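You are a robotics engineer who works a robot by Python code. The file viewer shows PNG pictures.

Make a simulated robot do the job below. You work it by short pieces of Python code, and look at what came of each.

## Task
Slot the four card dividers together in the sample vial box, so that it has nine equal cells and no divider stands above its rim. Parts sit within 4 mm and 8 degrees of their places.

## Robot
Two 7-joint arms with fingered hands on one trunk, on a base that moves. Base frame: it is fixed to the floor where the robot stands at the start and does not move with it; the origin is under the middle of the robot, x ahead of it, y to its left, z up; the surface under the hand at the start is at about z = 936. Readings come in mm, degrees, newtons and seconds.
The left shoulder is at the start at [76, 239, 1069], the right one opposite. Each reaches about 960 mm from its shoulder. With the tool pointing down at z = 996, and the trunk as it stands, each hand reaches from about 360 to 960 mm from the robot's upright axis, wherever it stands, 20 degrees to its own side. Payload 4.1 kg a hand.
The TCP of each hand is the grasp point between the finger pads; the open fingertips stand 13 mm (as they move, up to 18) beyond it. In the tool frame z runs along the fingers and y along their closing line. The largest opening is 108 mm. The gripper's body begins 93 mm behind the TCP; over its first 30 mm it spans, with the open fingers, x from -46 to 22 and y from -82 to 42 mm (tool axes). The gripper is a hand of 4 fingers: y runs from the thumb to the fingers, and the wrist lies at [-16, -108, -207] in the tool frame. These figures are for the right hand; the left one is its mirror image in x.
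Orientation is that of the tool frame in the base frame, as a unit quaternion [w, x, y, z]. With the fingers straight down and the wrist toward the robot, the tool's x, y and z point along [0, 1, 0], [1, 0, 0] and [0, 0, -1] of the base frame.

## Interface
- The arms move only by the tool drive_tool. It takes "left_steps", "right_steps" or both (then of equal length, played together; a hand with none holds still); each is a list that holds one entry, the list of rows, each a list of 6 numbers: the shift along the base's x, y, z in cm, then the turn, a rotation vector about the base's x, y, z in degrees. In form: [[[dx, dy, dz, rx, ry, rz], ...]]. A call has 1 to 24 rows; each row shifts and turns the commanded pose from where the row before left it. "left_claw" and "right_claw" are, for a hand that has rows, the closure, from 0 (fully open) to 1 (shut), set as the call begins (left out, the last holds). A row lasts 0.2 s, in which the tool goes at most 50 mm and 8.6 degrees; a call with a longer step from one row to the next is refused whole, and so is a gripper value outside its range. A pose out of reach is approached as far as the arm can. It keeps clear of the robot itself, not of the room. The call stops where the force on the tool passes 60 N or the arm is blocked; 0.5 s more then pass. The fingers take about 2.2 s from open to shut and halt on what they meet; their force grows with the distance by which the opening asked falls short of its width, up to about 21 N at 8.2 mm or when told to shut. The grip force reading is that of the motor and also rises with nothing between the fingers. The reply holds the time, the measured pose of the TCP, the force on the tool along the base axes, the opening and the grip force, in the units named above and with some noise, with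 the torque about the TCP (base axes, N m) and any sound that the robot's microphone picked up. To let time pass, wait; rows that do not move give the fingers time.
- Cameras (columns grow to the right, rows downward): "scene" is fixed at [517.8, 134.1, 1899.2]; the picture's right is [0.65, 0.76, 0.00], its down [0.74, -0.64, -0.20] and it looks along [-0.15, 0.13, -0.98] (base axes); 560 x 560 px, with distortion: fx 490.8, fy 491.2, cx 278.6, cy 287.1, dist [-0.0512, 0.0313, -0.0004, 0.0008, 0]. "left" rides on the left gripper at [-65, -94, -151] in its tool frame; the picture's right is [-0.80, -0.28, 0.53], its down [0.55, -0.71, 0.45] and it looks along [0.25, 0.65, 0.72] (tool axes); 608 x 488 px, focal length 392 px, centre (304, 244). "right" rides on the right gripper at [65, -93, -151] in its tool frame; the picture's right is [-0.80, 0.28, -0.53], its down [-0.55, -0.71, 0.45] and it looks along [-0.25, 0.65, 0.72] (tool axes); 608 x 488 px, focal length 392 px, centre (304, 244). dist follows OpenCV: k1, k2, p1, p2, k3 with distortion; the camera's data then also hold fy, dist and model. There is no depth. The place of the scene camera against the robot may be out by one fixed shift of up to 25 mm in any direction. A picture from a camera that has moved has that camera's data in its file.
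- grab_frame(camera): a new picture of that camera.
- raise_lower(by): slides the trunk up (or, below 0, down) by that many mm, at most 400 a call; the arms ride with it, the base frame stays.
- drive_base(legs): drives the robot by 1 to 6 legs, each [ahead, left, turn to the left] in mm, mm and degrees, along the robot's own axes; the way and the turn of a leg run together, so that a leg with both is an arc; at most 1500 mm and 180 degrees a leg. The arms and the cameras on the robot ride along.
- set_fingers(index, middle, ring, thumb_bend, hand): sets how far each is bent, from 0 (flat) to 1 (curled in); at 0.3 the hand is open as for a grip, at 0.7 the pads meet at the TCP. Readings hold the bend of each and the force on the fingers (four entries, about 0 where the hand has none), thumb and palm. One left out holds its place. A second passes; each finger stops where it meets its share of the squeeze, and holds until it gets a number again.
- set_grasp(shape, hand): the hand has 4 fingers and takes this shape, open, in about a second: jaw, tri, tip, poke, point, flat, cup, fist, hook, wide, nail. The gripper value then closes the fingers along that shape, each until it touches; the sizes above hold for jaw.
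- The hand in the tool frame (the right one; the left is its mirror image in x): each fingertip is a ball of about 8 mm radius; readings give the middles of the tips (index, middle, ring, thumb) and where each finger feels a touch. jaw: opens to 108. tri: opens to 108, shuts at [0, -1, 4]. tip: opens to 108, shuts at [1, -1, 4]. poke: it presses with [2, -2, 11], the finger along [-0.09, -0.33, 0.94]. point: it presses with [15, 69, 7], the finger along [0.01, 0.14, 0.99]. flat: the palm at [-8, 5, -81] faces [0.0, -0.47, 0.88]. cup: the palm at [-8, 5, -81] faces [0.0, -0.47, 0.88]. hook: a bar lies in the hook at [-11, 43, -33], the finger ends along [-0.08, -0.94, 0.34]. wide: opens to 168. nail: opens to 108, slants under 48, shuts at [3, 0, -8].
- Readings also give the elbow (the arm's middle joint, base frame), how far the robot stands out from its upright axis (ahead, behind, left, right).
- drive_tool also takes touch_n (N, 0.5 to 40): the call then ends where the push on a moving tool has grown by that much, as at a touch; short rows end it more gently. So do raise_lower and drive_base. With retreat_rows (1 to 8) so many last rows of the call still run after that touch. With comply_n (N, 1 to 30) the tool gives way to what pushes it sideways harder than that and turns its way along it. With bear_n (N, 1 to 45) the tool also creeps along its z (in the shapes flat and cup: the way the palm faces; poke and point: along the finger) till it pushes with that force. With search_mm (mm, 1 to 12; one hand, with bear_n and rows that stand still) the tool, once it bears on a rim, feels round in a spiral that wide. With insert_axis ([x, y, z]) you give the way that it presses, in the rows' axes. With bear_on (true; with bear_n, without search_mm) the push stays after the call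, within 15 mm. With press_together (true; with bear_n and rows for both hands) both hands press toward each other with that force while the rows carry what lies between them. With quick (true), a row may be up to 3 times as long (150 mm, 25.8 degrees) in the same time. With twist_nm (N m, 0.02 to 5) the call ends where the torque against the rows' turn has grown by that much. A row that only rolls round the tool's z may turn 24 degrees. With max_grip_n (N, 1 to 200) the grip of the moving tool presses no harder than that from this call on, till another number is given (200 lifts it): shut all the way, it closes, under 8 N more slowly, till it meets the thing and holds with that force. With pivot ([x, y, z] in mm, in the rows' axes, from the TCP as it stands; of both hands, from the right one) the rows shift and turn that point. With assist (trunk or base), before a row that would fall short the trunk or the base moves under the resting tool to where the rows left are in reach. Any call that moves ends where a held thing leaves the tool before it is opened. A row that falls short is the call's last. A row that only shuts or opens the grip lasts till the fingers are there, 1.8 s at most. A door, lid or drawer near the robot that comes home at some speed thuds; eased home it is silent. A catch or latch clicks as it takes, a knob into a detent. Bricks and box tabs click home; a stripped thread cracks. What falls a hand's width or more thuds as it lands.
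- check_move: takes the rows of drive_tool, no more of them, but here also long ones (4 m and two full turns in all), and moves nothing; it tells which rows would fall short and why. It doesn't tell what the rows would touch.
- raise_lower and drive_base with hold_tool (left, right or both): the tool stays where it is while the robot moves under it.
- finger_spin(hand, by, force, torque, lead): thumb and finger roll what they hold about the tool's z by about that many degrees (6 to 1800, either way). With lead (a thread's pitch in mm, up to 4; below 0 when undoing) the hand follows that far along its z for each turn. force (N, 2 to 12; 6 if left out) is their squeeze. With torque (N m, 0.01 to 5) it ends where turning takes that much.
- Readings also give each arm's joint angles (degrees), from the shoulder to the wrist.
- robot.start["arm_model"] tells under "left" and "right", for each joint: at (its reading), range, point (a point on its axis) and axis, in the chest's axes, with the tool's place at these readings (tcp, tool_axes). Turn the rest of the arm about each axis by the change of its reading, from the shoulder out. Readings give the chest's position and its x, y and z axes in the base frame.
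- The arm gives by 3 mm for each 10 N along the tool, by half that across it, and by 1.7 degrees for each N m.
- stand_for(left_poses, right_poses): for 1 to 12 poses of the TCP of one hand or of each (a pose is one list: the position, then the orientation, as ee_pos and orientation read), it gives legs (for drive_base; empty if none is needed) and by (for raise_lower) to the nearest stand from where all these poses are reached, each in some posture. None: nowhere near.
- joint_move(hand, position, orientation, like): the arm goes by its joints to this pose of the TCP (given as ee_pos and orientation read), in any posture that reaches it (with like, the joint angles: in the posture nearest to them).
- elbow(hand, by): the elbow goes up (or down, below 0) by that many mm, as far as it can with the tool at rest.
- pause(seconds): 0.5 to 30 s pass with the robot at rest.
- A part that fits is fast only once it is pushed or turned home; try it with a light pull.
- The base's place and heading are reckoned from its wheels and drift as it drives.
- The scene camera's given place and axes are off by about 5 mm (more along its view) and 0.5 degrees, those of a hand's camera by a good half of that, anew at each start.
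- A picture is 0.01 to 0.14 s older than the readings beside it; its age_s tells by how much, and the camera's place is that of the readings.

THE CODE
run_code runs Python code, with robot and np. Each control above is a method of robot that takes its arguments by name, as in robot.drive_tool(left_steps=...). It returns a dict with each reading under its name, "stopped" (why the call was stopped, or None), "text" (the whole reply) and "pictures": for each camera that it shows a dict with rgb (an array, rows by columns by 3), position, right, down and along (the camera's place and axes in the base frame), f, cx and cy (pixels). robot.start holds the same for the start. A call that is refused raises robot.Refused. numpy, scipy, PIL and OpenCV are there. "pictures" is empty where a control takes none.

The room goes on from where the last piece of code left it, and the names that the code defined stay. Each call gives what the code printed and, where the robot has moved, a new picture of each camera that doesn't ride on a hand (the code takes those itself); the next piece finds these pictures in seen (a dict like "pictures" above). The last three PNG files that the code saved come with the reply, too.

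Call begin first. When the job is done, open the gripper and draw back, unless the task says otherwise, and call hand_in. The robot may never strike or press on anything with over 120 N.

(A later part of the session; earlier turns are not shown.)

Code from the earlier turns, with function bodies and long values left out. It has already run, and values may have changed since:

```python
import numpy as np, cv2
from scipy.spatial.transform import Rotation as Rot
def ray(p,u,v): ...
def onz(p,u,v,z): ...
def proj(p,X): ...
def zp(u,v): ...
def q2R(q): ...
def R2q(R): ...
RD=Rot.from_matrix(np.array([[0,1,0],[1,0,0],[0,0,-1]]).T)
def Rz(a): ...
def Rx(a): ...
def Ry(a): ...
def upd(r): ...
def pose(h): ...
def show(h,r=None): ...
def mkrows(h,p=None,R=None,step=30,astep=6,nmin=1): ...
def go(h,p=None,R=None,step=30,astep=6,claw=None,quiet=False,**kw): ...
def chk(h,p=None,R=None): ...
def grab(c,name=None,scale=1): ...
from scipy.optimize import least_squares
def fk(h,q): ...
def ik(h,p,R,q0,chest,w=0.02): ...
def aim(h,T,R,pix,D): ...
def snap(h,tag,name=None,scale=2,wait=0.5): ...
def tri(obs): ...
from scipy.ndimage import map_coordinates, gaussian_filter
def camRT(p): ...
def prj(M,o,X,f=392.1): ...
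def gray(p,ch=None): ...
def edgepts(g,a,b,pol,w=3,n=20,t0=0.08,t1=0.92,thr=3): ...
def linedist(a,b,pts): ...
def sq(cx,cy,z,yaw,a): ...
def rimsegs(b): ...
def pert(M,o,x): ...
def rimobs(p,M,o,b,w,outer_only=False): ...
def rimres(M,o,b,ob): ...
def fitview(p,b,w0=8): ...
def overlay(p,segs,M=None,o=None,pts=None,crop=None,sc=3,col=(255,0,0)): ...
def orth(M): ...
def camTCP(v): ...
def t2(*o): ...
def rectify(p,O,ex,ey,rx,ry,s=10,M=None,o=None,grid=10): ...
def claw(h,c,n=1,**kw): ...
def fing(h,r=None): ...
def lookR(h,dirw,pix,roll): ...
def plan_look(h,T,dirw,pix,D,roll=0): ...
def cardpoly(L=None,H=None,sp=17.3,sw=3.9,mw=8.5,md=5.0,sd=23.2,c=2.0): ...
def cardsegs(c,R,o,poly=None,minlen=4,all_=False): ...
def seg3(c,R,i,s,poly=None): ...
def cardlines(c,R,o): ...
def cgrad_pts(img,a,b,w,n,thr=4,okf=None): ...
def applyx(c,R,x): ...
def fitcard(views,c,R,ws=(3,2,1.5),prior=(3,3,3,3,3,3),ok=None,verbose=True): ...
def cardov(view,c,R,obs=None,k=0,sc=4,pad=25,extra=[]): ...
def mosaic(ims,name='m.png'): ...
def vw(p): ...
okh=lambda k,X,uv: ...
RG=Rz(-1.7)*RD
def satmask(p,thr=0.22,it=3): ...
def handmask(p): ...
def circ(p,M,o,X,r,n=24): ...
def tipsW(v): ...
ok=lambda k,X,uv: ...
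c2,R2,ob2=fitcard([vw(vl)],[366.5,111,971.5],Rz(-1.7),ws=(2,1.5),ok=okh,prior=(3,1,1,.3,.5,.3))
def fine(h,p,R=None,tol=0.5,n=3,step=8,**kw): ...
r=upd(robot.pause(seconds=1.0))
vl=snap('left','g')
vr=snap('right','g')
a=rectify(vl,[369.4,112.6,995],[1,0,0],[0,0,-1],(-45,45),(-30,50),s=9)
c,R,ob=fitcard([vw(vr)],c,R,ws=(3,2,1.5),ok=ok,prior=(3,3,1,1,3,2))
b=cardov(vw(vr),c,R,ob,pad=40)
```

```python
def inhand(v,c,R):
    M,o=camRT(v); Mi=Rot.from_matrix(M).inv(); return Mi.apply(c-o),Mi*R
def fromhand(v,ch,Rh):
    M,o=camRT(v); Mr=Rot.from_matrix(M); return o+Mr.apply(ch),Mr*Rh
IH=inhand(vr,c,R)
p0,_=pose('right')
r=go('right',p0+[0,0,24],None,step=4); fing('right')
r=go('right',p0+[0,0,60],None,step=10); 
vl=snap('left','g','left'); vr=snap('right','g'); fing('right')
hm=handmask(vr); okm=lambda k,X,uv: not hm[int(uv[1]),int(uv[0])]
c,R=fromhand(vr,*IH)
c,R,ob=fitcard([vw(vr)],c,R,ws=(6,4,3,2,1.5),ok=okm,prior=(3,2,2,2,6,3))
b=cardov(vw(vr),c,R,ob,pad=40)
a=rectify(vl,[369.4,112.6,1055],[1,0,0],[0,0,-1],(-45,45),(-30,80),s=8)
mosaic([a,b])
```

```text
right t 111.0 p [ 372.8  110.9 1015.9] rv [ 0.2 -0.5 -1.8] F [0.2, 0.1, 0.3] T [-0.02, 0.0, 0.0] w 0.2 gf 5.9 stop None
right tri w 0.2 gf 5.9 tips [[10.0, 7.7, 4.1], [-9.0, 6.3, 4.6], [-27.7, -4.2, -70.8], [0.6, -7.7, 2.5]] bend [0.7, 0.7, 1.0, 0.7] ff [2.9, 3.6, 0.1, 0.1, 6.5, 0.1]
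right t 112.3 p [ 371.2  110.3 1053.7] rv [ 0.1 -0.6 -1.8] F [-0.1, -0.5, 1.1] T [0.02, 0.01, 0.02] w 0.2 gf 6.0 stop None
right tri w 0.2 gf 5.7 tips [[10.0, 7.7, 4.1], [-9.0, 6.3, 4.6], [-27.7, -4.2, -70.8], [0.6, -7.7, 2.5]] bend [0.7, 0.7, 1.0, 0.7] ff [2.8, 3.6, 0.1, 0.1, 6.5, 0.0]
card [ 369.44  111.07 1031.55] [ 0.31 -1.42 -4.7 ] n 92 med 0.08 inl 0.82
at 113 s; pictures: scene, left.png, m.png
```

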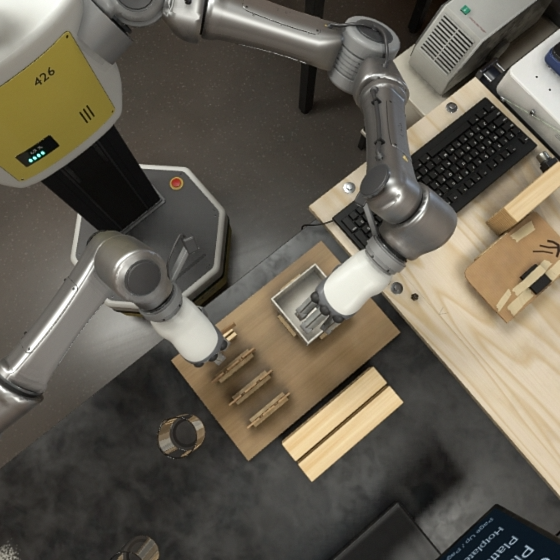

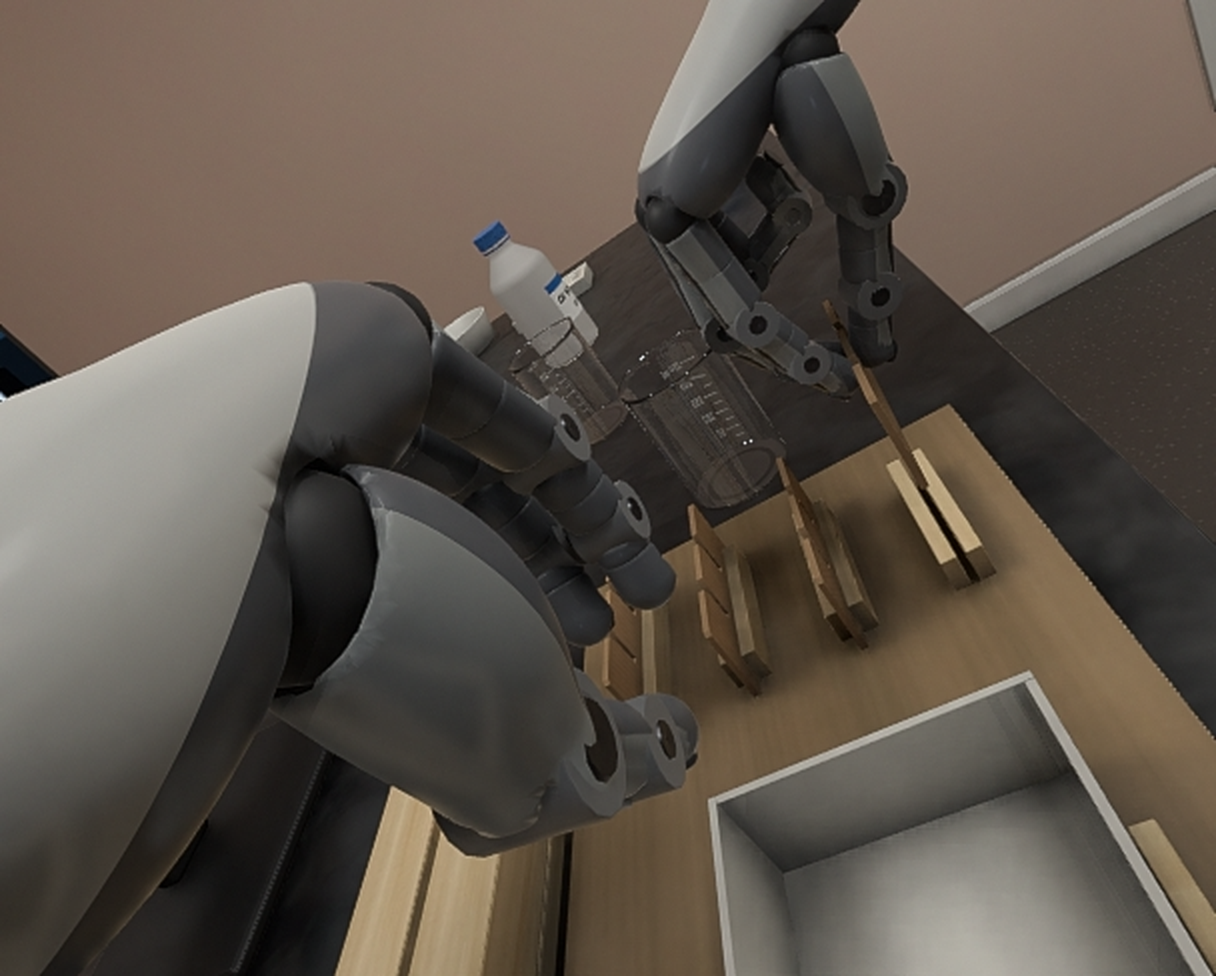

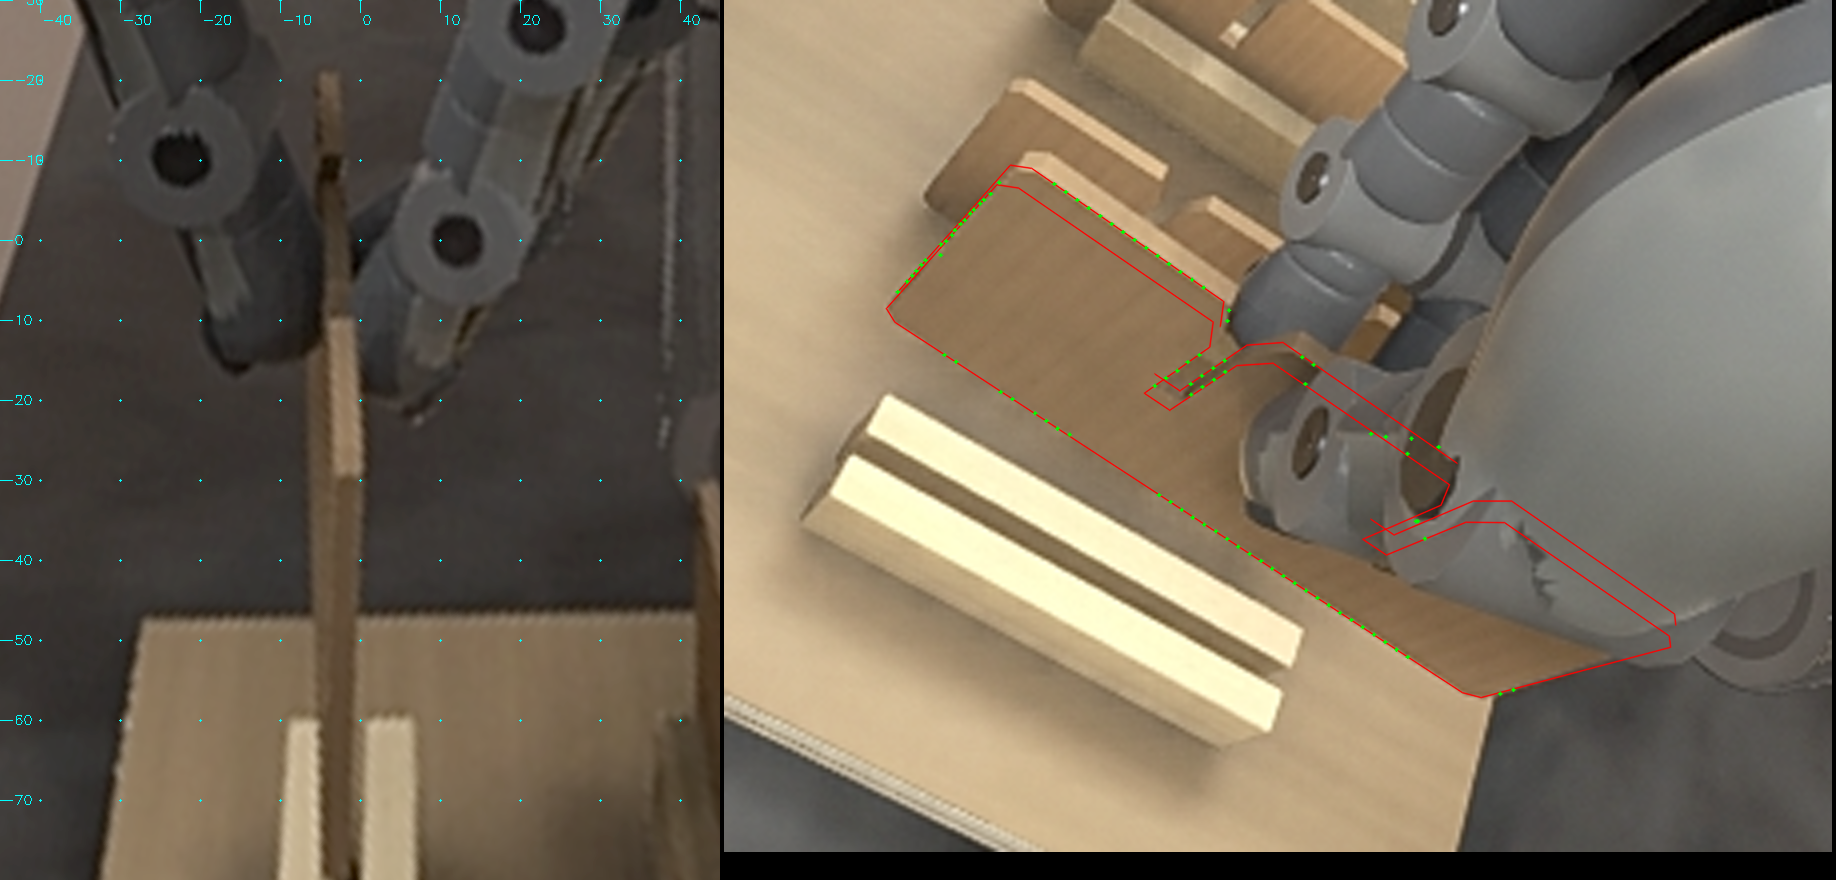

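```python
def polymask(pts):
    m=np.zeros((488,608),np.uint8); cv2.fillPoly(m,[np.array(pts,np.int32)],1); return m>0
HMR=polymask([(608,178),(470,128),(410,128),(390,150),(330,215),(290,255),(284,285),(270,300),(268,322),(280,332),(272,340),(270,364),(300,376),(385,412),(440,420),(480,400),(608,487)])
def score(views,c,R,ok):
    n=0
    for k,(p,M,o) in enumerate(views):
        img=p.setdefault('_g',None)
        if img is None: img=p['_g']=gaussian_filter(255*(p['rgb']/255.)**0.8,(0.5,0.5,0))
        for i,s,cr in cardsegs(c,R,o):
            A,B=seg3(c,R,i,s); a,b=prj(M,o,[A,B]); ln=np.linalg.norm(b-a)
            if ln<6: continue
            pts=cgrad_pts(img,a,b,1.5,max(2,int(ln/4)),okf=(lambda t,uv:ok(k,A+(B-A)*t,uv)) if ok else None)
            if len(pts): n+=np.exp(-0.5*(linedist(a,b,pts)/0.3)**2).sum()
    return n
def multifit(views,c,R,ok,starts,prior=(3,3,3,3,6,4),ws=(3,2,1.5)):
    out=[]
    for x in starts:
        cc,RR=applyx(c,R,np.array(x,float))
        try: cc,RR,ob=fitcard(views,cc,RR,ws=ws,ok=ok,prior=prior,verbose=False)
        except ValueError: continue
        out.append((score(views,cc,RR,ok),cc,RR,ob))
    out.sort(key=lambda t:-t[0])
    for s,cc,RR,_ in out[:3]: print('  score',round(s,1),cc.round(2),RR.as_rotvec(degrees=True).round(2))
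    return out[0][1:]
import time; t=time.time()
c,R=fromhand(vr,*IH)
starts=[[dx,0,0,0,ty,yz] for dx in(-2,0) for ty in(0,3,6) for yz in (-3,)]
okm=lambda k,X,uv: not HMR[int(uv[1]),int(uv[0])]
c,R,ob=multifit([vw(vr)],c,R,okm,starts); print(time.time()-t)
b=cardov(vw(vr),c,R,ob,pad=40)
im=vr['rgb'].copy(); im[HMR]=im[HMR]//2
mosaic([b,im])
```

```text
score 75.9 [ 369.6   111.01 1033.76] [ 1.18  1.87 -4.31]
  score 75.8 [ 369.61  111.01 1033.75] [ 1.18  1.87 -4.31]
  score 75.8 [ 369.64  110.99 1033.68] [ 1.17  1.89 -4.32]
2.7320213317871094
at 113 s; pictures: m.png
```

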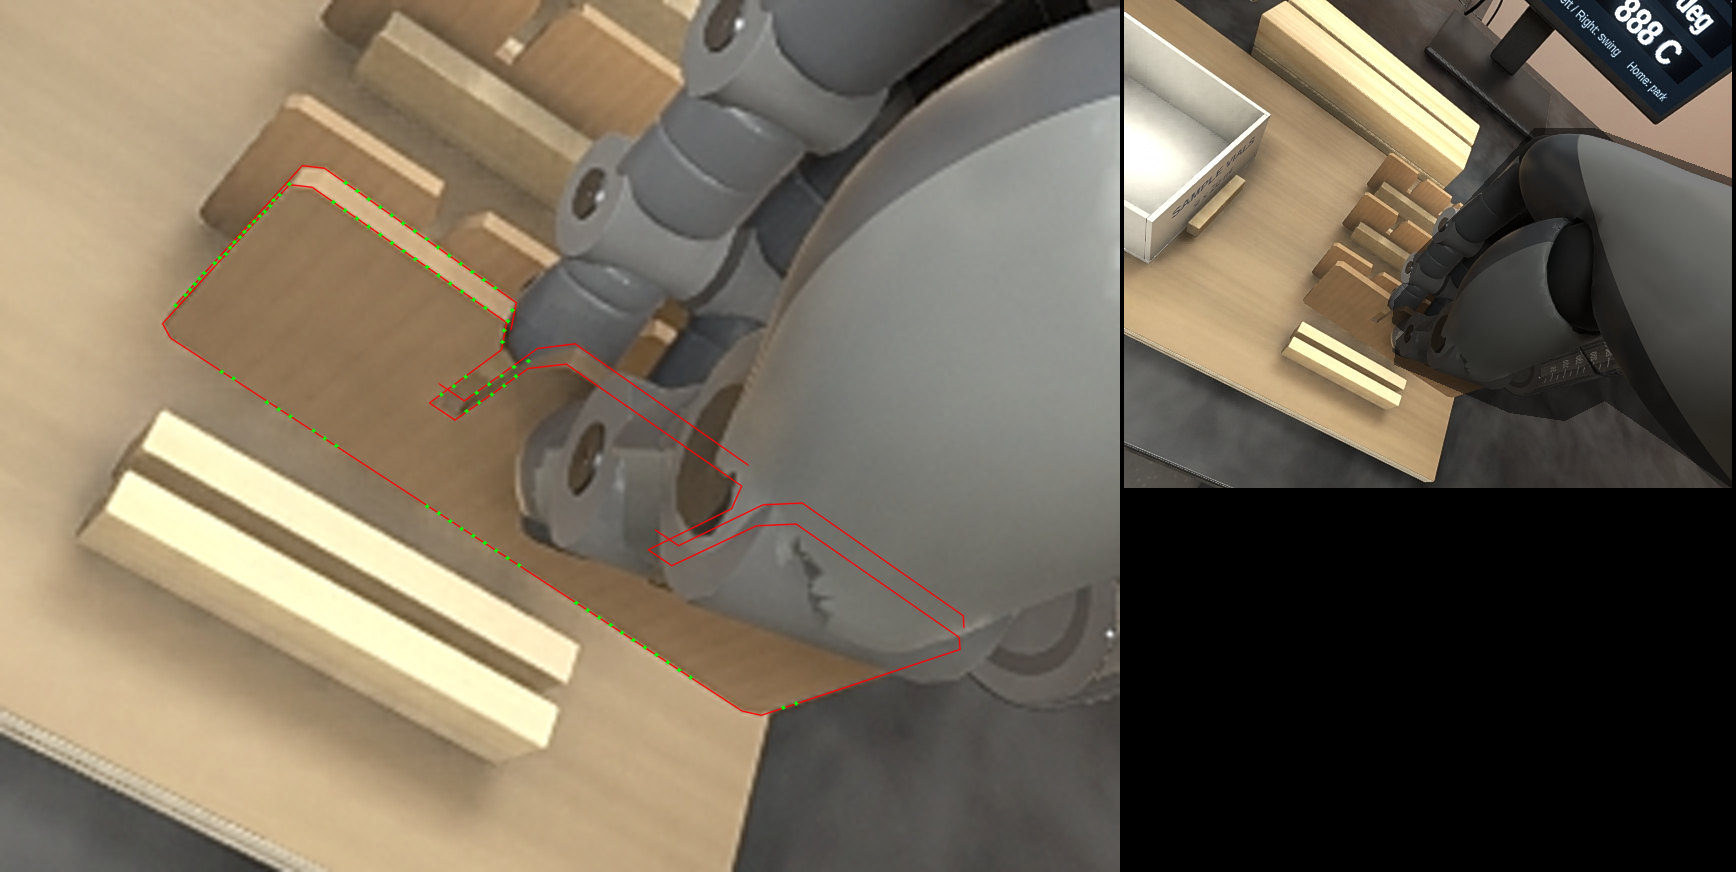

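```python
IH=inhand(vr,c,R)
def intool(v,c,R): return v['R'].inv().apply(c-v['tcp']), v['R'].inv()*R
IT=intool(vr,c,R); print(IT[0].round(2))
BX=np.array([431.0,290.5,996.5,-1.7,108.0,102.2])
def boxpt(x,y,z): return BX[:3]+Rz(BX[3]).apply([x,y,z])
def tcp_for(c,R,IT): Rt=R*IT[1].inv(); return c-Rt.apply(IT[0]),Rt
p,R_=plan_look('left',boxpt(0,0,0),[-0.2,-0.68,-0.70],(465,270),380,0)
chk('left',p,R_)
r=go('left',p,R_); print(r['left_joint angles'],r['left_elbow'])
pt,Rt=tcp_for(boxpt(-17.3,0,22.5+15),Rz(-1.7),IT); print(pt,(Rt*RD.inv()).as_rotvec(degrees=True))
r=go('right',[pt[0],111,1085],Rt,step=20); r=go('right',pt+[0,0,30],Rt,step=20); r=fine('right',pt,Rt,tol=1,n=2); print(r['right_joint angles'],r['right_elbow'])
vl=snap('left','g','left'); vr=snap('right','g','right'); fing('right')
```

```text
[ 1.62 -2.03 18.03]
[ 540.  403. 1148.] [ -17.  -12. -100.] [  77.   42.  -28.   39.  113. -110.  -75.] 0.0 elbow [ 257.  522. 1259.] wrist [ 594.  564. 1310.]
every row is in reach
left fingertips at the last pose, as now bent (base frame): [[528.0, 386.0, 1151.0], [546.0, 381.0, 1151.0], [573.0, 422.0, 1203.0], [544.0, 419.0, 1140.0]]
left t 114.9 p [ 539.7  402.1 1148.9] rv [ -17.8  -11.8 -100.4] F [0.6, 0.7, 0.2] T [0.04, 0.01, -0.01] w 22.0 gf 0.0 stop None
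[77.7, 42.9, -29.2, 40.3, 115.1, -109.0, -74.1] [248.9, 526.3, 1263.3]
[ 414.9866304   289.75622197 1052.12424877] [-1.08386396 -2.44010679  0.83242848]
right t 116.0 p [ 415.9  110.8 1085.1] rv [-1.3 -2.1  0.8] F [0.3, 1.1, 0.0] T [-0.04, 0.02, 0.01] w 0.2 gf 6.0 stop None
right t 118.4 p [ 416.3  291.6 1082.2] rv [-0.9 -2.3  1.1] F [-0.5, -0.4, -0.1] T [0.02, -0.04, 0.01] w 0.2 gf 5.9 stop None
right t 121.4 p [ 416.4  290.  1052. ] rv [-1.1 -2.8  0.6] F [-0.1, -1.1, 0.9] T [0.01, -0.01, 0.0] w 0.2 gf 5.7 stop None
[84.3, 14.9, -74.0, 101.9, 44.5, -98.5, 98.4] [281.8, -65.0, 1217.5]
right tri w 0.2 gf 6.1 tips [[8.6, 7.6, 4.4], [-10.1, 5.8, 5.2], [-27.7, -4.2, -70.8], [0.6, -7.7, 2.5]] bend [0.69, 0.7, 1.0, 0.7] ff [3.4, 3.5, 0.1, 0.0, 7.0, 0.0]
at 122 s; pictures: scene, left.png, right.png
```

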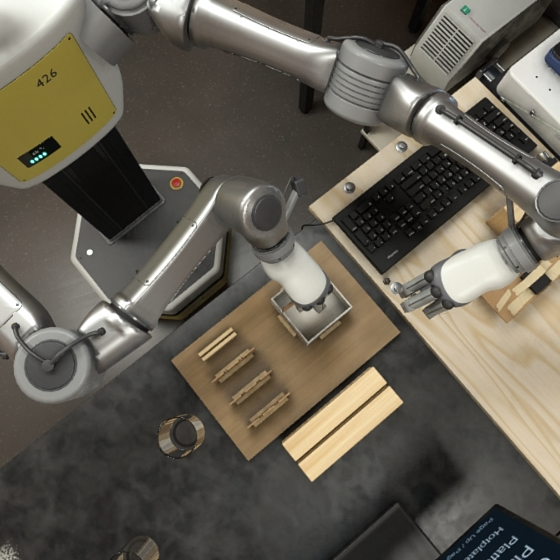

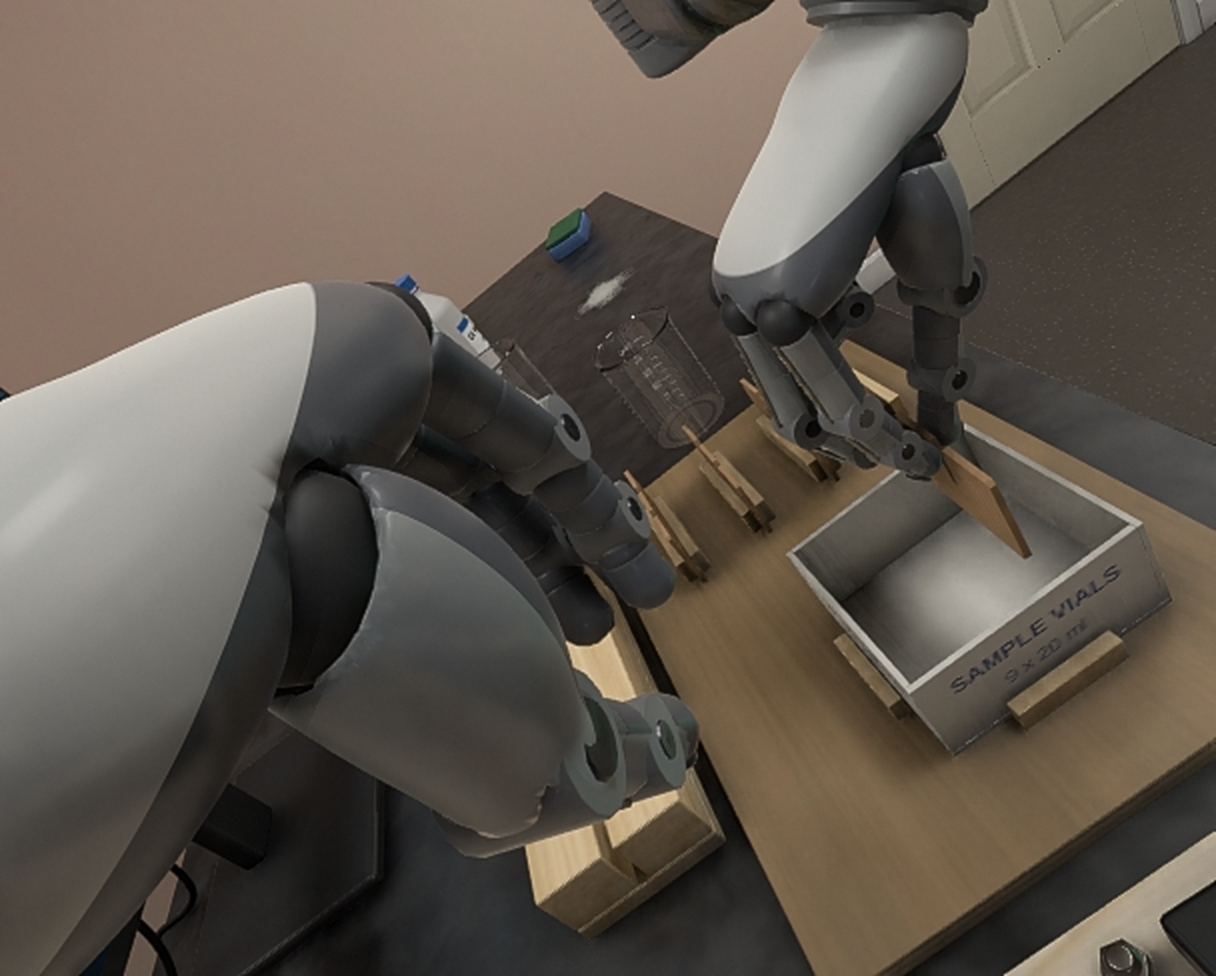

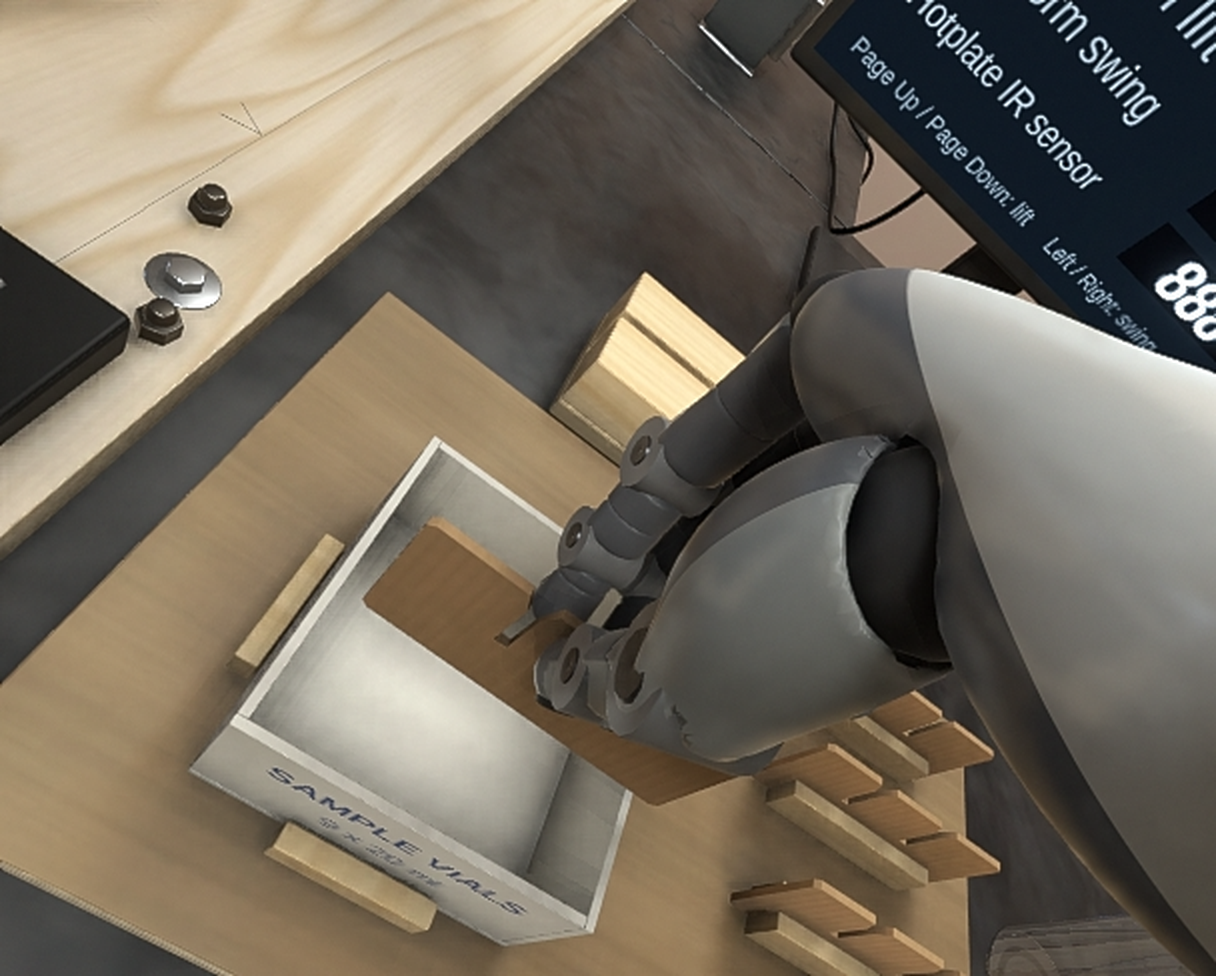

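```python
HML=HMR[:,::-1].copy()
HML|=polymask([(215,160),(300,200),(342,285),(352,360),(345,400),(240,432),(130,360),(0,487),(0,190),(150,135)])
def hull_mask(M,o,X,dil=3):
    uv=prj(M,o,X); m=np.zeros((488,608),np.uint8); cv2.fillConvexPoly(m,cv2.convexHull(np.clip(uv,-2000,2000).astype(np.int32)),1)
    return cv2.dilate(m,np.ones((2*dil+1,2*dil+1),np.uint8))>0
def cardmask(M,o,c,R,dil=3):
    return hull_mask(M,o,c+R.apply([[x,y,z] for x in(-1.5,1.5) for y in(-50,50) for z in(-22.5,22.5)]),dil)
def otherhand_mask(M,o,tcp,R,h,op=3):
    sx=1 if h=='right' else -1; m=np.zeros((488,608),np.uint8); g=op/2
    chains=[[(9,8+g,4),(9,17+g,-6),(9,28+g,-33),(9,28,-85)],[(-10,8+g,4),(-10,22+g,-6),(-10,38+g,-33),(-10,30,-85)],[(0,-8-g,3),(0,-21-g,-15),(0,-33-g,-50),(0,-30,-100)],[(-10,20,-90),(-10,-30,-130),(-16,-108,-207)],[(-27,-8,-60),(-27,0,-44),(-27,35,-40)]]
    for k,ch in enumerate(chains):
        P=tcp+R.apply(np.array(ch,float)*[sx,1,1]); uv=prj(M,o,P); rad=[12,12,14,40,12][k]
        for a,b,A in zip(uv[:-1],uv[1:],P[:-1]):
            z=(A-o)@M[:,2]
            if z>30: cv2.line(m,tuple(a.astype(int)),tuple(b.astype(int)),1,int(2*rad*392/z)+2)
    return m>0
def regcam(p,mask,b=None,x0=None,search=12,prior=(3,0.5),verbose=True):
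    b=BX if b is None else b; M,o=camRT(p); x=np.zeros(6) if x0 is None else np.array(x0,float); g=gray(p)
    if search:
        rid=g-gaussian_filter(g,2.5); rid[mask]=0; sat=satmask(p); rid=rid*(sat<0.2)
        Cc=sq(*b[:4],(b[4]+b[5])/2); P=np.vstack([Cc[i]+np.linspace(0,1,40)[:,None]*(Cc[(i+1)%4]-Cc[i]) for i in range(4)])
        best=(-1e9,None); D=(b[:3]-o)@M[:,2]
        for dz in(-4,0,4):
            xx=x+[0,0,dz,0,0,0]; uv=prj(*pert(M,o,xx),P)
            for du in range(-search,search+1):
                for dv in range(-search,search+1):
                    sc=map_coordinates(rid,[uv[:,1]+dv,uv[:,0]+du],order=1).sum()
                    if sc>best[0]: best=(sc,xx+[-du*D/392,-dv*D/392,0,0,0,0])
        x=best[1]
    for w in(3,2,1.5):
        ob=rimobs(p,*pert(M,o,x),b,w); ob=[q[~mask[q[:,1].astype(int),q[:,0].astype(int)]] if len(q) else q for q in ob]
        s=least_squares(lambda x:np.r_[rimres(*pert(M,o,x),b,ob),x[:3]/prior[0]*0.3,x[3:]/prior[1]*0.3],x,loss='cauchy',f_scale=0.35*w/1.5); x=s.x
    e=s.fun[:-6]
    if verbose: print('cam',p['h'],x.round(2),'dworld',(M@x[:3]).round(1),'n',len(e),'med',np.median(abs(e)).round(2))
    return x,ob
def joint(views,xs,rimob,c,R,cob,freebox=False):
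    n=len(views)
    def un(z):
        b=BX.copy()
        if freebox: b[4:6]+=z[-2:]
        return [pert(*camRT(v),z[6+6*k:12+6*k]) for k,v in enumerate(views)],b,applyx(c,R,z[:6])
    def res(z):
        cams,b,(cc,RR)=un(z); r=[rimres(*cams[k],b,rimob[k]) for k in range(n)]
        r+=[linedist(*prj(*cams[k],seg3(cc,RR,i,s)),pts) for k,i,s,pts in cob]
        r+=[np.r_[z[6+6*k:9+6*k]/3*0.3,z[9+6*k:12+6*k]/0.5*0.3] for k in range(n)]
        return np.concatenate(r)
    z0=np.r_[np.zeros(6),np.concatenate(xs),np.zeros(2 if freebox else 0)]
    s=least_squares(res,z0,loss='cauchy',f_scale=0.3); cams,b,(cc,RR)=un(s.x)
    return cams,b,cc,RR,[s.x[6+6*k:12+6*k] for k in range(n)],np.median(abs(s.fun))
def inbox(c,R):
    Rb=Rz(BX[3]).inv(); return Rb.apply(c-BX[:3]),(Rb*R)
def rep(c,R,tag=''):
    cb,Rb=inbox(c,R); ends=cb+Rb.apply([[0,-50,-22.5],[0,50,-22.5],[0,-50,22.5],[0,50,22.5]])
    print(tag,'in box: c',cb.round(2),'rot',Rb.as_rotvec(degrees=True).round(2),'\n   corners',ends.round(1).tolist())
c,R=fromhand(vr,*IH)
mr=HMR|cardmask(*camRT(vr),c,R,4); xr,obr=regcam(vr,mr)
ml=HML|otherhand_mask(*camRT(vl),vr['tcp'],vr['R'],'right')|cardmask(*camRT(vl),c,R,6); xl,obl=regcam(vl,ml)
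Mr,o_r=pert(*camRT(vr),xr); Ml,o_l=pert(*camRT(vl),xl)
c=o_r+Mr@IH[0]; R=Rot.from_matrix(Mr)*IH[1]; rep(c,R,'pred')
ohm=otherhand_mask(Ml,o_l,c-R.apply(IT[1].inv().apply(IT[0])),vr['R'],'right')
ok2=lambda k,X,uv: not (HMR,ohm)[k][int(uv[1]),int(uv[0])]
views=[(vr,Mr,o_r),(vl,Ml,o_l)]
c,R,ob=multifit(views,c,R,ok2,[[0,0,0,0,0,0],[0,0,0,0,2,1.5],[0,0,0,0,-2,-1.5],[0,0,0,0,2,-1.5],[0,0,0,0,-2,1.5]]); rep(c,R,'stereo')
cams,b,c,R,xs,e=joint([vr,vl],[xr,xl],[obr,obl],c,R,ob,True); print(b,e,np.round(xs,2)); rep(c,R,'joint')
mosaic([overlay(v,rimsegs(b)+cardlines(c,R,cams[k][1]),*cams[k],pts=np.vstack([q[3] for q in ob if q[0]==k]+[obr,obl][k]),crop=cr,sc=sc) for k,(v,cr,sc) in enumerate([(vr,(90,200,400,488),3),(vl,(385,180,595,380),4)])])
```

```text
cam right [ 0.29  2.19  2.27 -0.21  0.33 -0.06] dworld [ 0.1 -2.1 -2.4] n 142 med 0.08
cam left [-1.08 -1.11  5.05 -0.2   0.22  0.36] dworld [ 0.4 -5.1 -1.1] n 160 med 0.08
pred in box: c [-16.2   -3.39  33.93] rot [-0.35 -0.23 -0.44] 
   corners [[-16.5, -53.5, 11.7], [-15.7, 46.5, 11.1], [-16.7, -53.3, 56.7], [-15.9, 46.7, 56.1]]
  score 150.3 [ 414.51  287.02 1030.23] [-1.25  0.93 -4.78]
  score 150.3 [ 414.51  287.02 1030.23] [-1.25  0.93 -4.78]
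  score 150.3 [ 414.51  287.02 1030.23] [-1.25  0.93 -4.78]
stereo in box: c [-16.38  -3.96  33.73] rot [-1.26  0.91 -3.08] 
   corners [[-19.4, -54.4, 12.4], [-14.1, 45.5, 10.1], [-18.7, -53.4, 57.3], [-13.3, 46.4, 55.1]]
[431.         290.5        996.5         -1.7        107.74653932
 101.99167448] 0.08313435398096226 [[ 0.29  2.4   2.77 -0.19  0.32 -0.04]
 [-0.82 -0.46  5.96 -0.13  0.24  0.29]]
joint in box: c [-16.27  -4.07  33.54] rot [-1.24  0.89 -3.03] 
   corners [[-19.3, -54.5, 12.2], [-14.0, 45.4, 9.9], [-18.5, -53.5, 57.1], [-13.3, 46.3, 54.9]]
at 122 s; pictures: m.png
```

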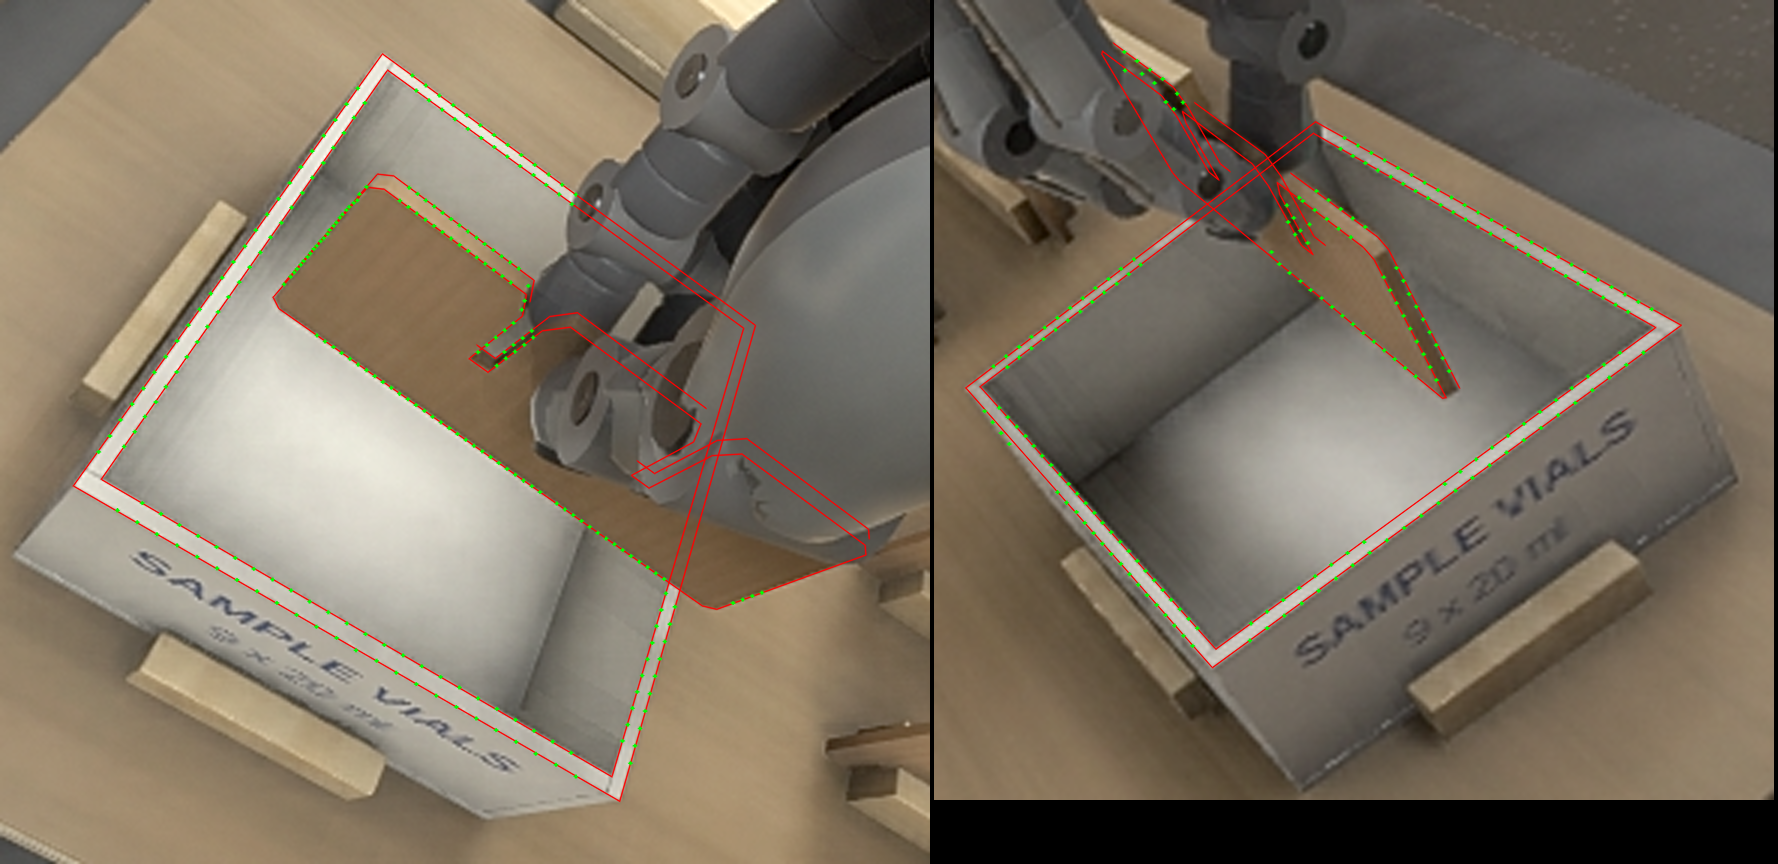

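```python
BX[4:6]=[107.8,102.0]
HM={'left':HML,'right':HMR}
G={'IH':(cams[0][0].T@(c-cams[0][1]),Rot.from_matrix(cams[0][0]).inv()*R),'xs':{'right':xs[0],'left':xs[1]},'c':c,'R':R}
PLACED=[]
def occl_box(o,X):
    # is X hidden from o by a wall of the box
    Rb=Rz(BX[3]).inv(); a=Rb.apply(X-BX[:3]); b=Rb.apply(o-BX[:3])
    if a[2]>=0: return False
    q=a+(b-a)*(-a[2])/(b[2]-a[2]); return max(abs(q[0]),abs(q[1]))>49.5
def occl_card(o,X,c,R,m=1.5):
    a=R.inv().apply(X-c); b=R.inv().apply(o-c); d=b-a; lo,hi=0.002,1
    for k,e in enumerate((1.5+m,50+m,22.5+m)):
        if abs(d[k])<1e-9:
            if abs(a[k])>e: return False
            continue
        t1,t2_=sorted(((-e-a[k])/d[k],(e-a[k])/d[k])); lo=max(lo,t1); hi=min(hi,t2_)
    return lo<hi
def measure(h,starts=None,img=True,op=3,wait=0.5,guess=None,name='m.png'):
    oh='left' if h=='right' else 'right'
    v=snap(h,'m',wait=wait); w=grab(oh); w=dict(w); w['h']=oh
    M,o=pert(*camRT(v),G['xs'][h])
    c,R=guess or (o+M@G['IH'][0],Rot.from_matrix(M)*G['IH'][1])
    tcpw=v['tcp']+(o-v['position'])
    m1=HM[h]|cardmask(M,o,c,R,5); x1,ob1=regcam(v,m1,x0=G['xs'][h],search=6,verbose=False)
    M2,o2=pert(*camRT(w),G['xs'][oh]); ohm=otherhand_mask(M2,o2,tcpw,v['R'],h,op)
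    x2,ob2=regcam(w,HM[oh]|ohm|cardmask(M2,o2,c,R,5),x0=G['xs'][oh],search=6,verbose=False)
    M,o=pert(*camRT(v),x1); M2,o2=pert(*camRT(w),x2)
    if guess is None: c,R=o+M@G['IH'][0],Rot.from_matrix(M)*G['IH'][1]
    ohm=otherhand_mask(M2,o2,v['tcp']+(o-v['position']),v['R'],h,op)
    views=[(v,M,o),(w,M2,o2)]
    ok=lambda k,X,uv: not (HM[h],ohm|HM[oh])[k][int(uv[1]),int(uv[0])] and not occl_box(views[k][2],X) and not any(occl_card(views[k][2],X,*P) for P in PLACED)
    ax=R.apply([0,1,0])
    starts=starts or [[0,0,0,0,0,0],[0,0,0,*(2*ax[:2]),1.5],[0,0,0,*(-2*ax[:2]),-1.5],[0,0,0,*(2*ax[:2]),-1.5],[0,0,0,*(-2*ax[:2]),1.5]]
    c,R,ob=multifit(views,c,R,ok,starts)
    cams,b,c,R,xs,e=joint([v,w],[x1,x2],[ob1,ob2],c,R,ob)
    G.update(IH=(cams[0][0].T@(c-cams[0][1]),Rot.from_matrix(cams[0][0]).inv()*R),c=c,R=R,v=v,w=w,cams=cams); G['xs'][h]=xs[0]; G['xs'][oh]=xs[1]
    rep(c,R,'med %.2f'%e); fing(h)
    if img:
        ims=[]
        for k,p in enumerate((v,w)):
            uv=prj(*cams[k],np.vstack(rimsegs(b)+cardlines(c,R,cams[k][1]))); x0,y0=np.maximum(uv.min(0)-15,0).astype(int); x1_,y1=np.minimum(uv.max(0)+15,[608,488]).astype(int)
            sc=max(2,int(900/max(x1_-x0,y1-y0)))
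            ims.append(overlay(p,cardlines(c,R,cams[k][1]),*cams[k],pts=np.vstack([q[3] for q in ob if q[0]==k]+[ob1,ob2][k]),crop=(x0,y0,x1_,y1),sc=sc))
        mosaic(ims,name)
    return c,R
def delta(h,d,rv=(0,0,0),n=None,step=4,pivot=None,**kw):
    d=np.array(d,float); rv=np.array(rv,float); n=n or int(max(1,np.ceil(np.linalg.norm(d)/step),np.ceil(np.linalg.norm(rv)/2)))
    if pivot is not None: kw['pivot']=[float(x) for x in pivot]
    r=upd(robot.drive_tool(**{h+'_steps':[[[float(x) for x in np.r_[d/n/10,rv/n]]]*n]},**kw)); show(h); return r
def correct(h,cb,Rb=Rot.identity(),gain=1.0,**kw):
    ct=boxpt(*cb); Rt=Rz(BX[3])*Rb; dR=Rt*G['R'].inv()
    tcpw=G['v']['tcp']+(G['cams'][0][1]-G['v']['position'])
    rv=dR.as_rotvec(degrees=True)*gain; dR=Rot.from_rotvec(rv,degrees=True)
    d=ct+dR.apply(tcpw-G['c'])-tcpw; print('move',d.round(2),rv.round(2))
    return delta(h,d,rv,**kw)
r=correct('right',[-17.3,0,22.5+6])
c,R=measure('right')
```

```text
Traceback (most recent call last):
  File "code38", line 57, in <module>
    r=correct('right',[-17.3,0,22.5+6])
  File "code38", line 53, in correct
    tcpw=G['v']['tcp']+(G['cams'][0][1]-G['v']['position'])
         ~^^^^^
KeyError: 'v'
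at 122 s; pictures: none, as the robot has not moved
```

```python
G.update(v=vr,w=vl,cams=cams)
r=correct('right',[-17.3,0,22.5+6])
c,R=measure('right')
```

```text
move [-1.25  3.8  -5.  ] [ 1.21 -0.92  3.03]
right t 123.3 p [ 414.2  293.3 1046.4] rv [ 0.2 -3.2  3.9] F [-0.2, -0.1, -0.7] T [0.0, -0.02, 0.0] w 0.2 gf 6.1 stop None
  score 142.9 [ 412.72  290.68 1024.74] [ 1.38  0.78 -0.76]
  score 142.9 [ 412.72  290.68 1024.75] [ 1.36  0.79 -0.76]
  score 142.9 [ 412.72  290.68 1024.75] [ 1.36  0.79 -0.76]
med 0.09 in box: c [-18.24  -0.32  28.11] rot [1.18 0.75 0.91] 
   corners [[-17.8, -49.8, 4.6], [-19.3, 50.1, 6.6], [-17.2, -50.8, 49.6], [-18.7, 49.2, 51.6]]
right tri w 0.2 gf 5.9 tips [[8.6, 7.6, 4.4], [-8.9, 5.8, 4.9], [-27.7, -4.2, -70.8], [0.6, -7.7, 2.5]] bend [0.69, 0.7, 1.0, 0.7] ff [3.1, 3.3, 0.0, 0.0, 6.4, 0.0]
at 124 s; pictures: scene, m.png
```

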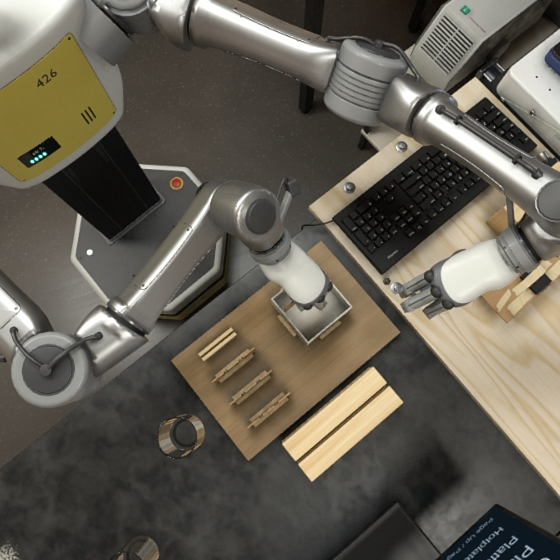

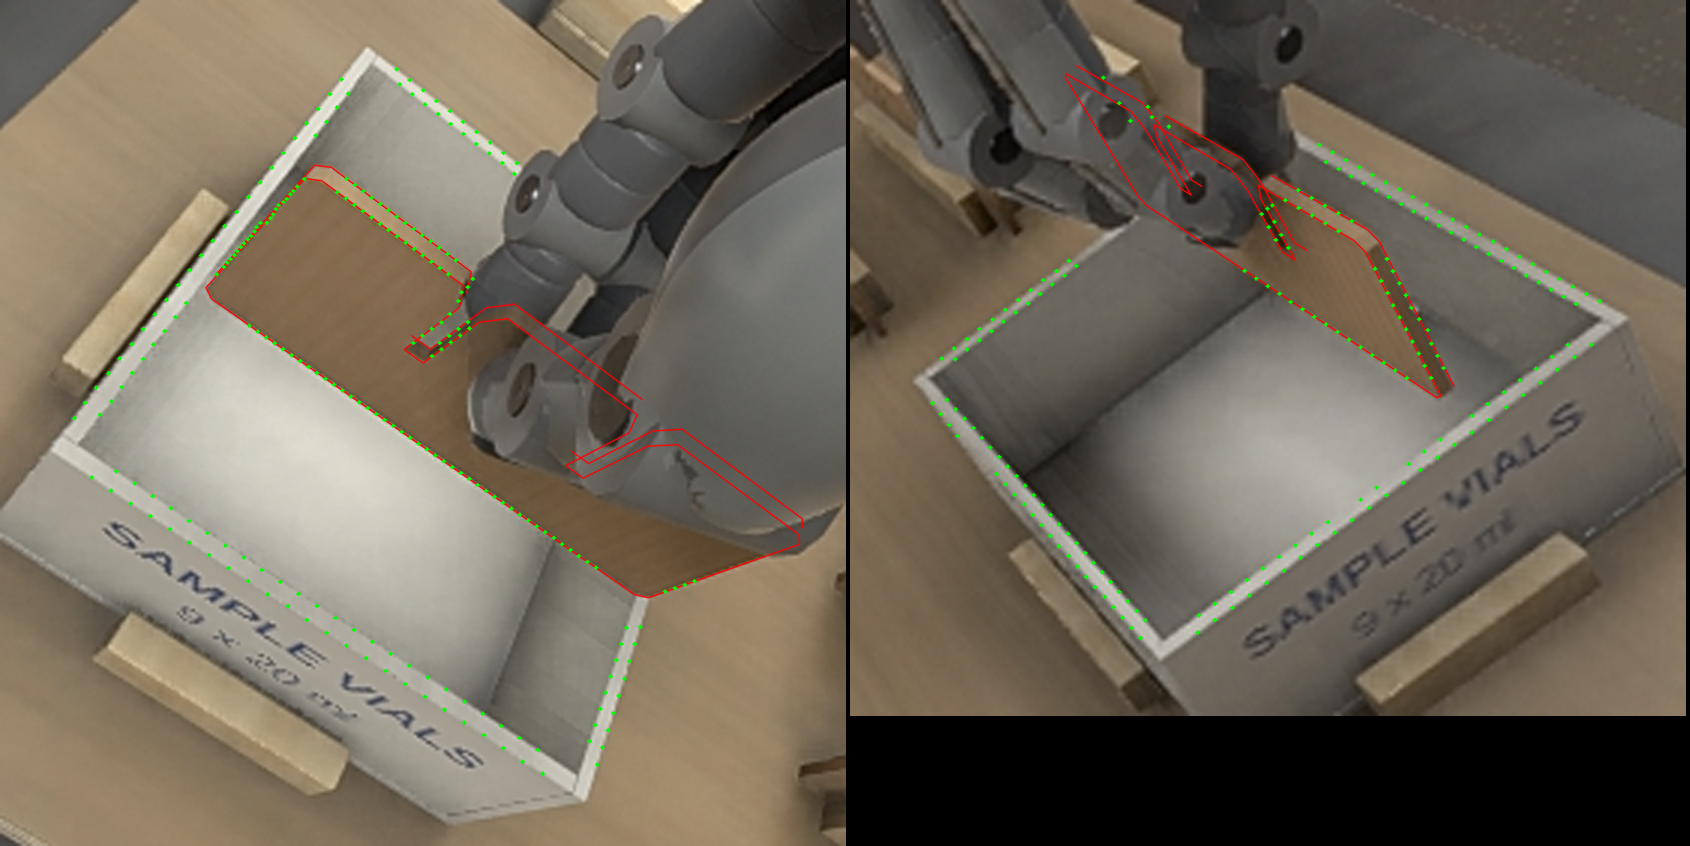

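```python
r=correct('right',[-17.3,0,12],touch_n=3,step=2)
c,R=measure('right',img=False)
if not r['stopped']:
    r=correct('right',[-17.3,0,-14],gain=0.7,touch_n=3,step=2)
    c,R=measure('right')
```

```text
move [  0.71   0.67 -16.09] [-1.2  -0.72 -0.91]
right t 126.1 p [ 416.2  293.6 1031. ] rv [-1.  -4.1  2.8] F [-0.1, 0.6, -0.1] T [0.01, 0.02, 0.02] w 0.2 gf 6.1 stop None
  score 142.5 [ 414.66  291.18 1008.66] [-0.06 -0.08 -1.9 ]
  score 142.5 [ 414.66  291.18 1008.67] [-0.07 -0.08 -1.91]
  score 142.5 [ 414.67  291.18 1008.66] [-0.06 -0.08 -1.9 ]
med 0.10 in box: c [-16.33   0.19  12.11] rot [-0.29 -0.14 -0.25] 
   corners [[-16.5, -49.9, -10.1], [-16.1, 50.1, -10.6], [-16.6, -49.7, 34.9], [-16.2, 50.3, 34.4]]
right tri w 0.2 gf 5.4 tips [[8.6, 7.6, 4.4], [-8.9, 5.8, 4.9], [-27.7, -4.2, -70.8], [0.6, -7.7, 2.5]] bend [0.69, 0.7, 1.0, 0.7] ff [3.2, 3.4, 0.0, 0.1, 6.5, 0.1]
move [ -0.94  -0.23 -26.12] [0.2  0.09 0.17]
right t 129.7 p [ 414.1  295.1 1004.3] rv [-1.  -4.1  2.8] F [0.0, 0.4, 0.8] T [-0.01, 0.02, 0.0] w 0.2 gf 6.1 stop None
  score 113.1 [412.68 291.23 982.7 ] [-0.27 -0.08 -1.87]
  score 113.1 [412.68 291.24 982.7 ] [-0.27 -0.08 -1.87]
  score 113.1 [412.68 291.24 982.7 ] [-0.28 -0.08 -1.87]
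med 0.08 in box: c [-18.31   0.19 -13.8 ] rot [-0.36 -0.11 -0.18] 
   corners [[-18.4, -50.0, -36.0], [-18.1, 50.0, -36.6], [-18.5, -49.7, 9.0], [-18.2, 50.3, 8.4]]
right tri w 0.2 gf 6.0 tips [[8.6, 7.6, 4.4], [-8.9, 5.8, 4.9], [-27.7, -4.2, -70.8], [0.6, -7.7, 2.5]] bend [0.69, 0.7, 1.0, 0.7] ff [3.2, 3.3, 0.0, 0.0, 6.4, 0.0]
at 130 s; pictures: scene, m.png
```

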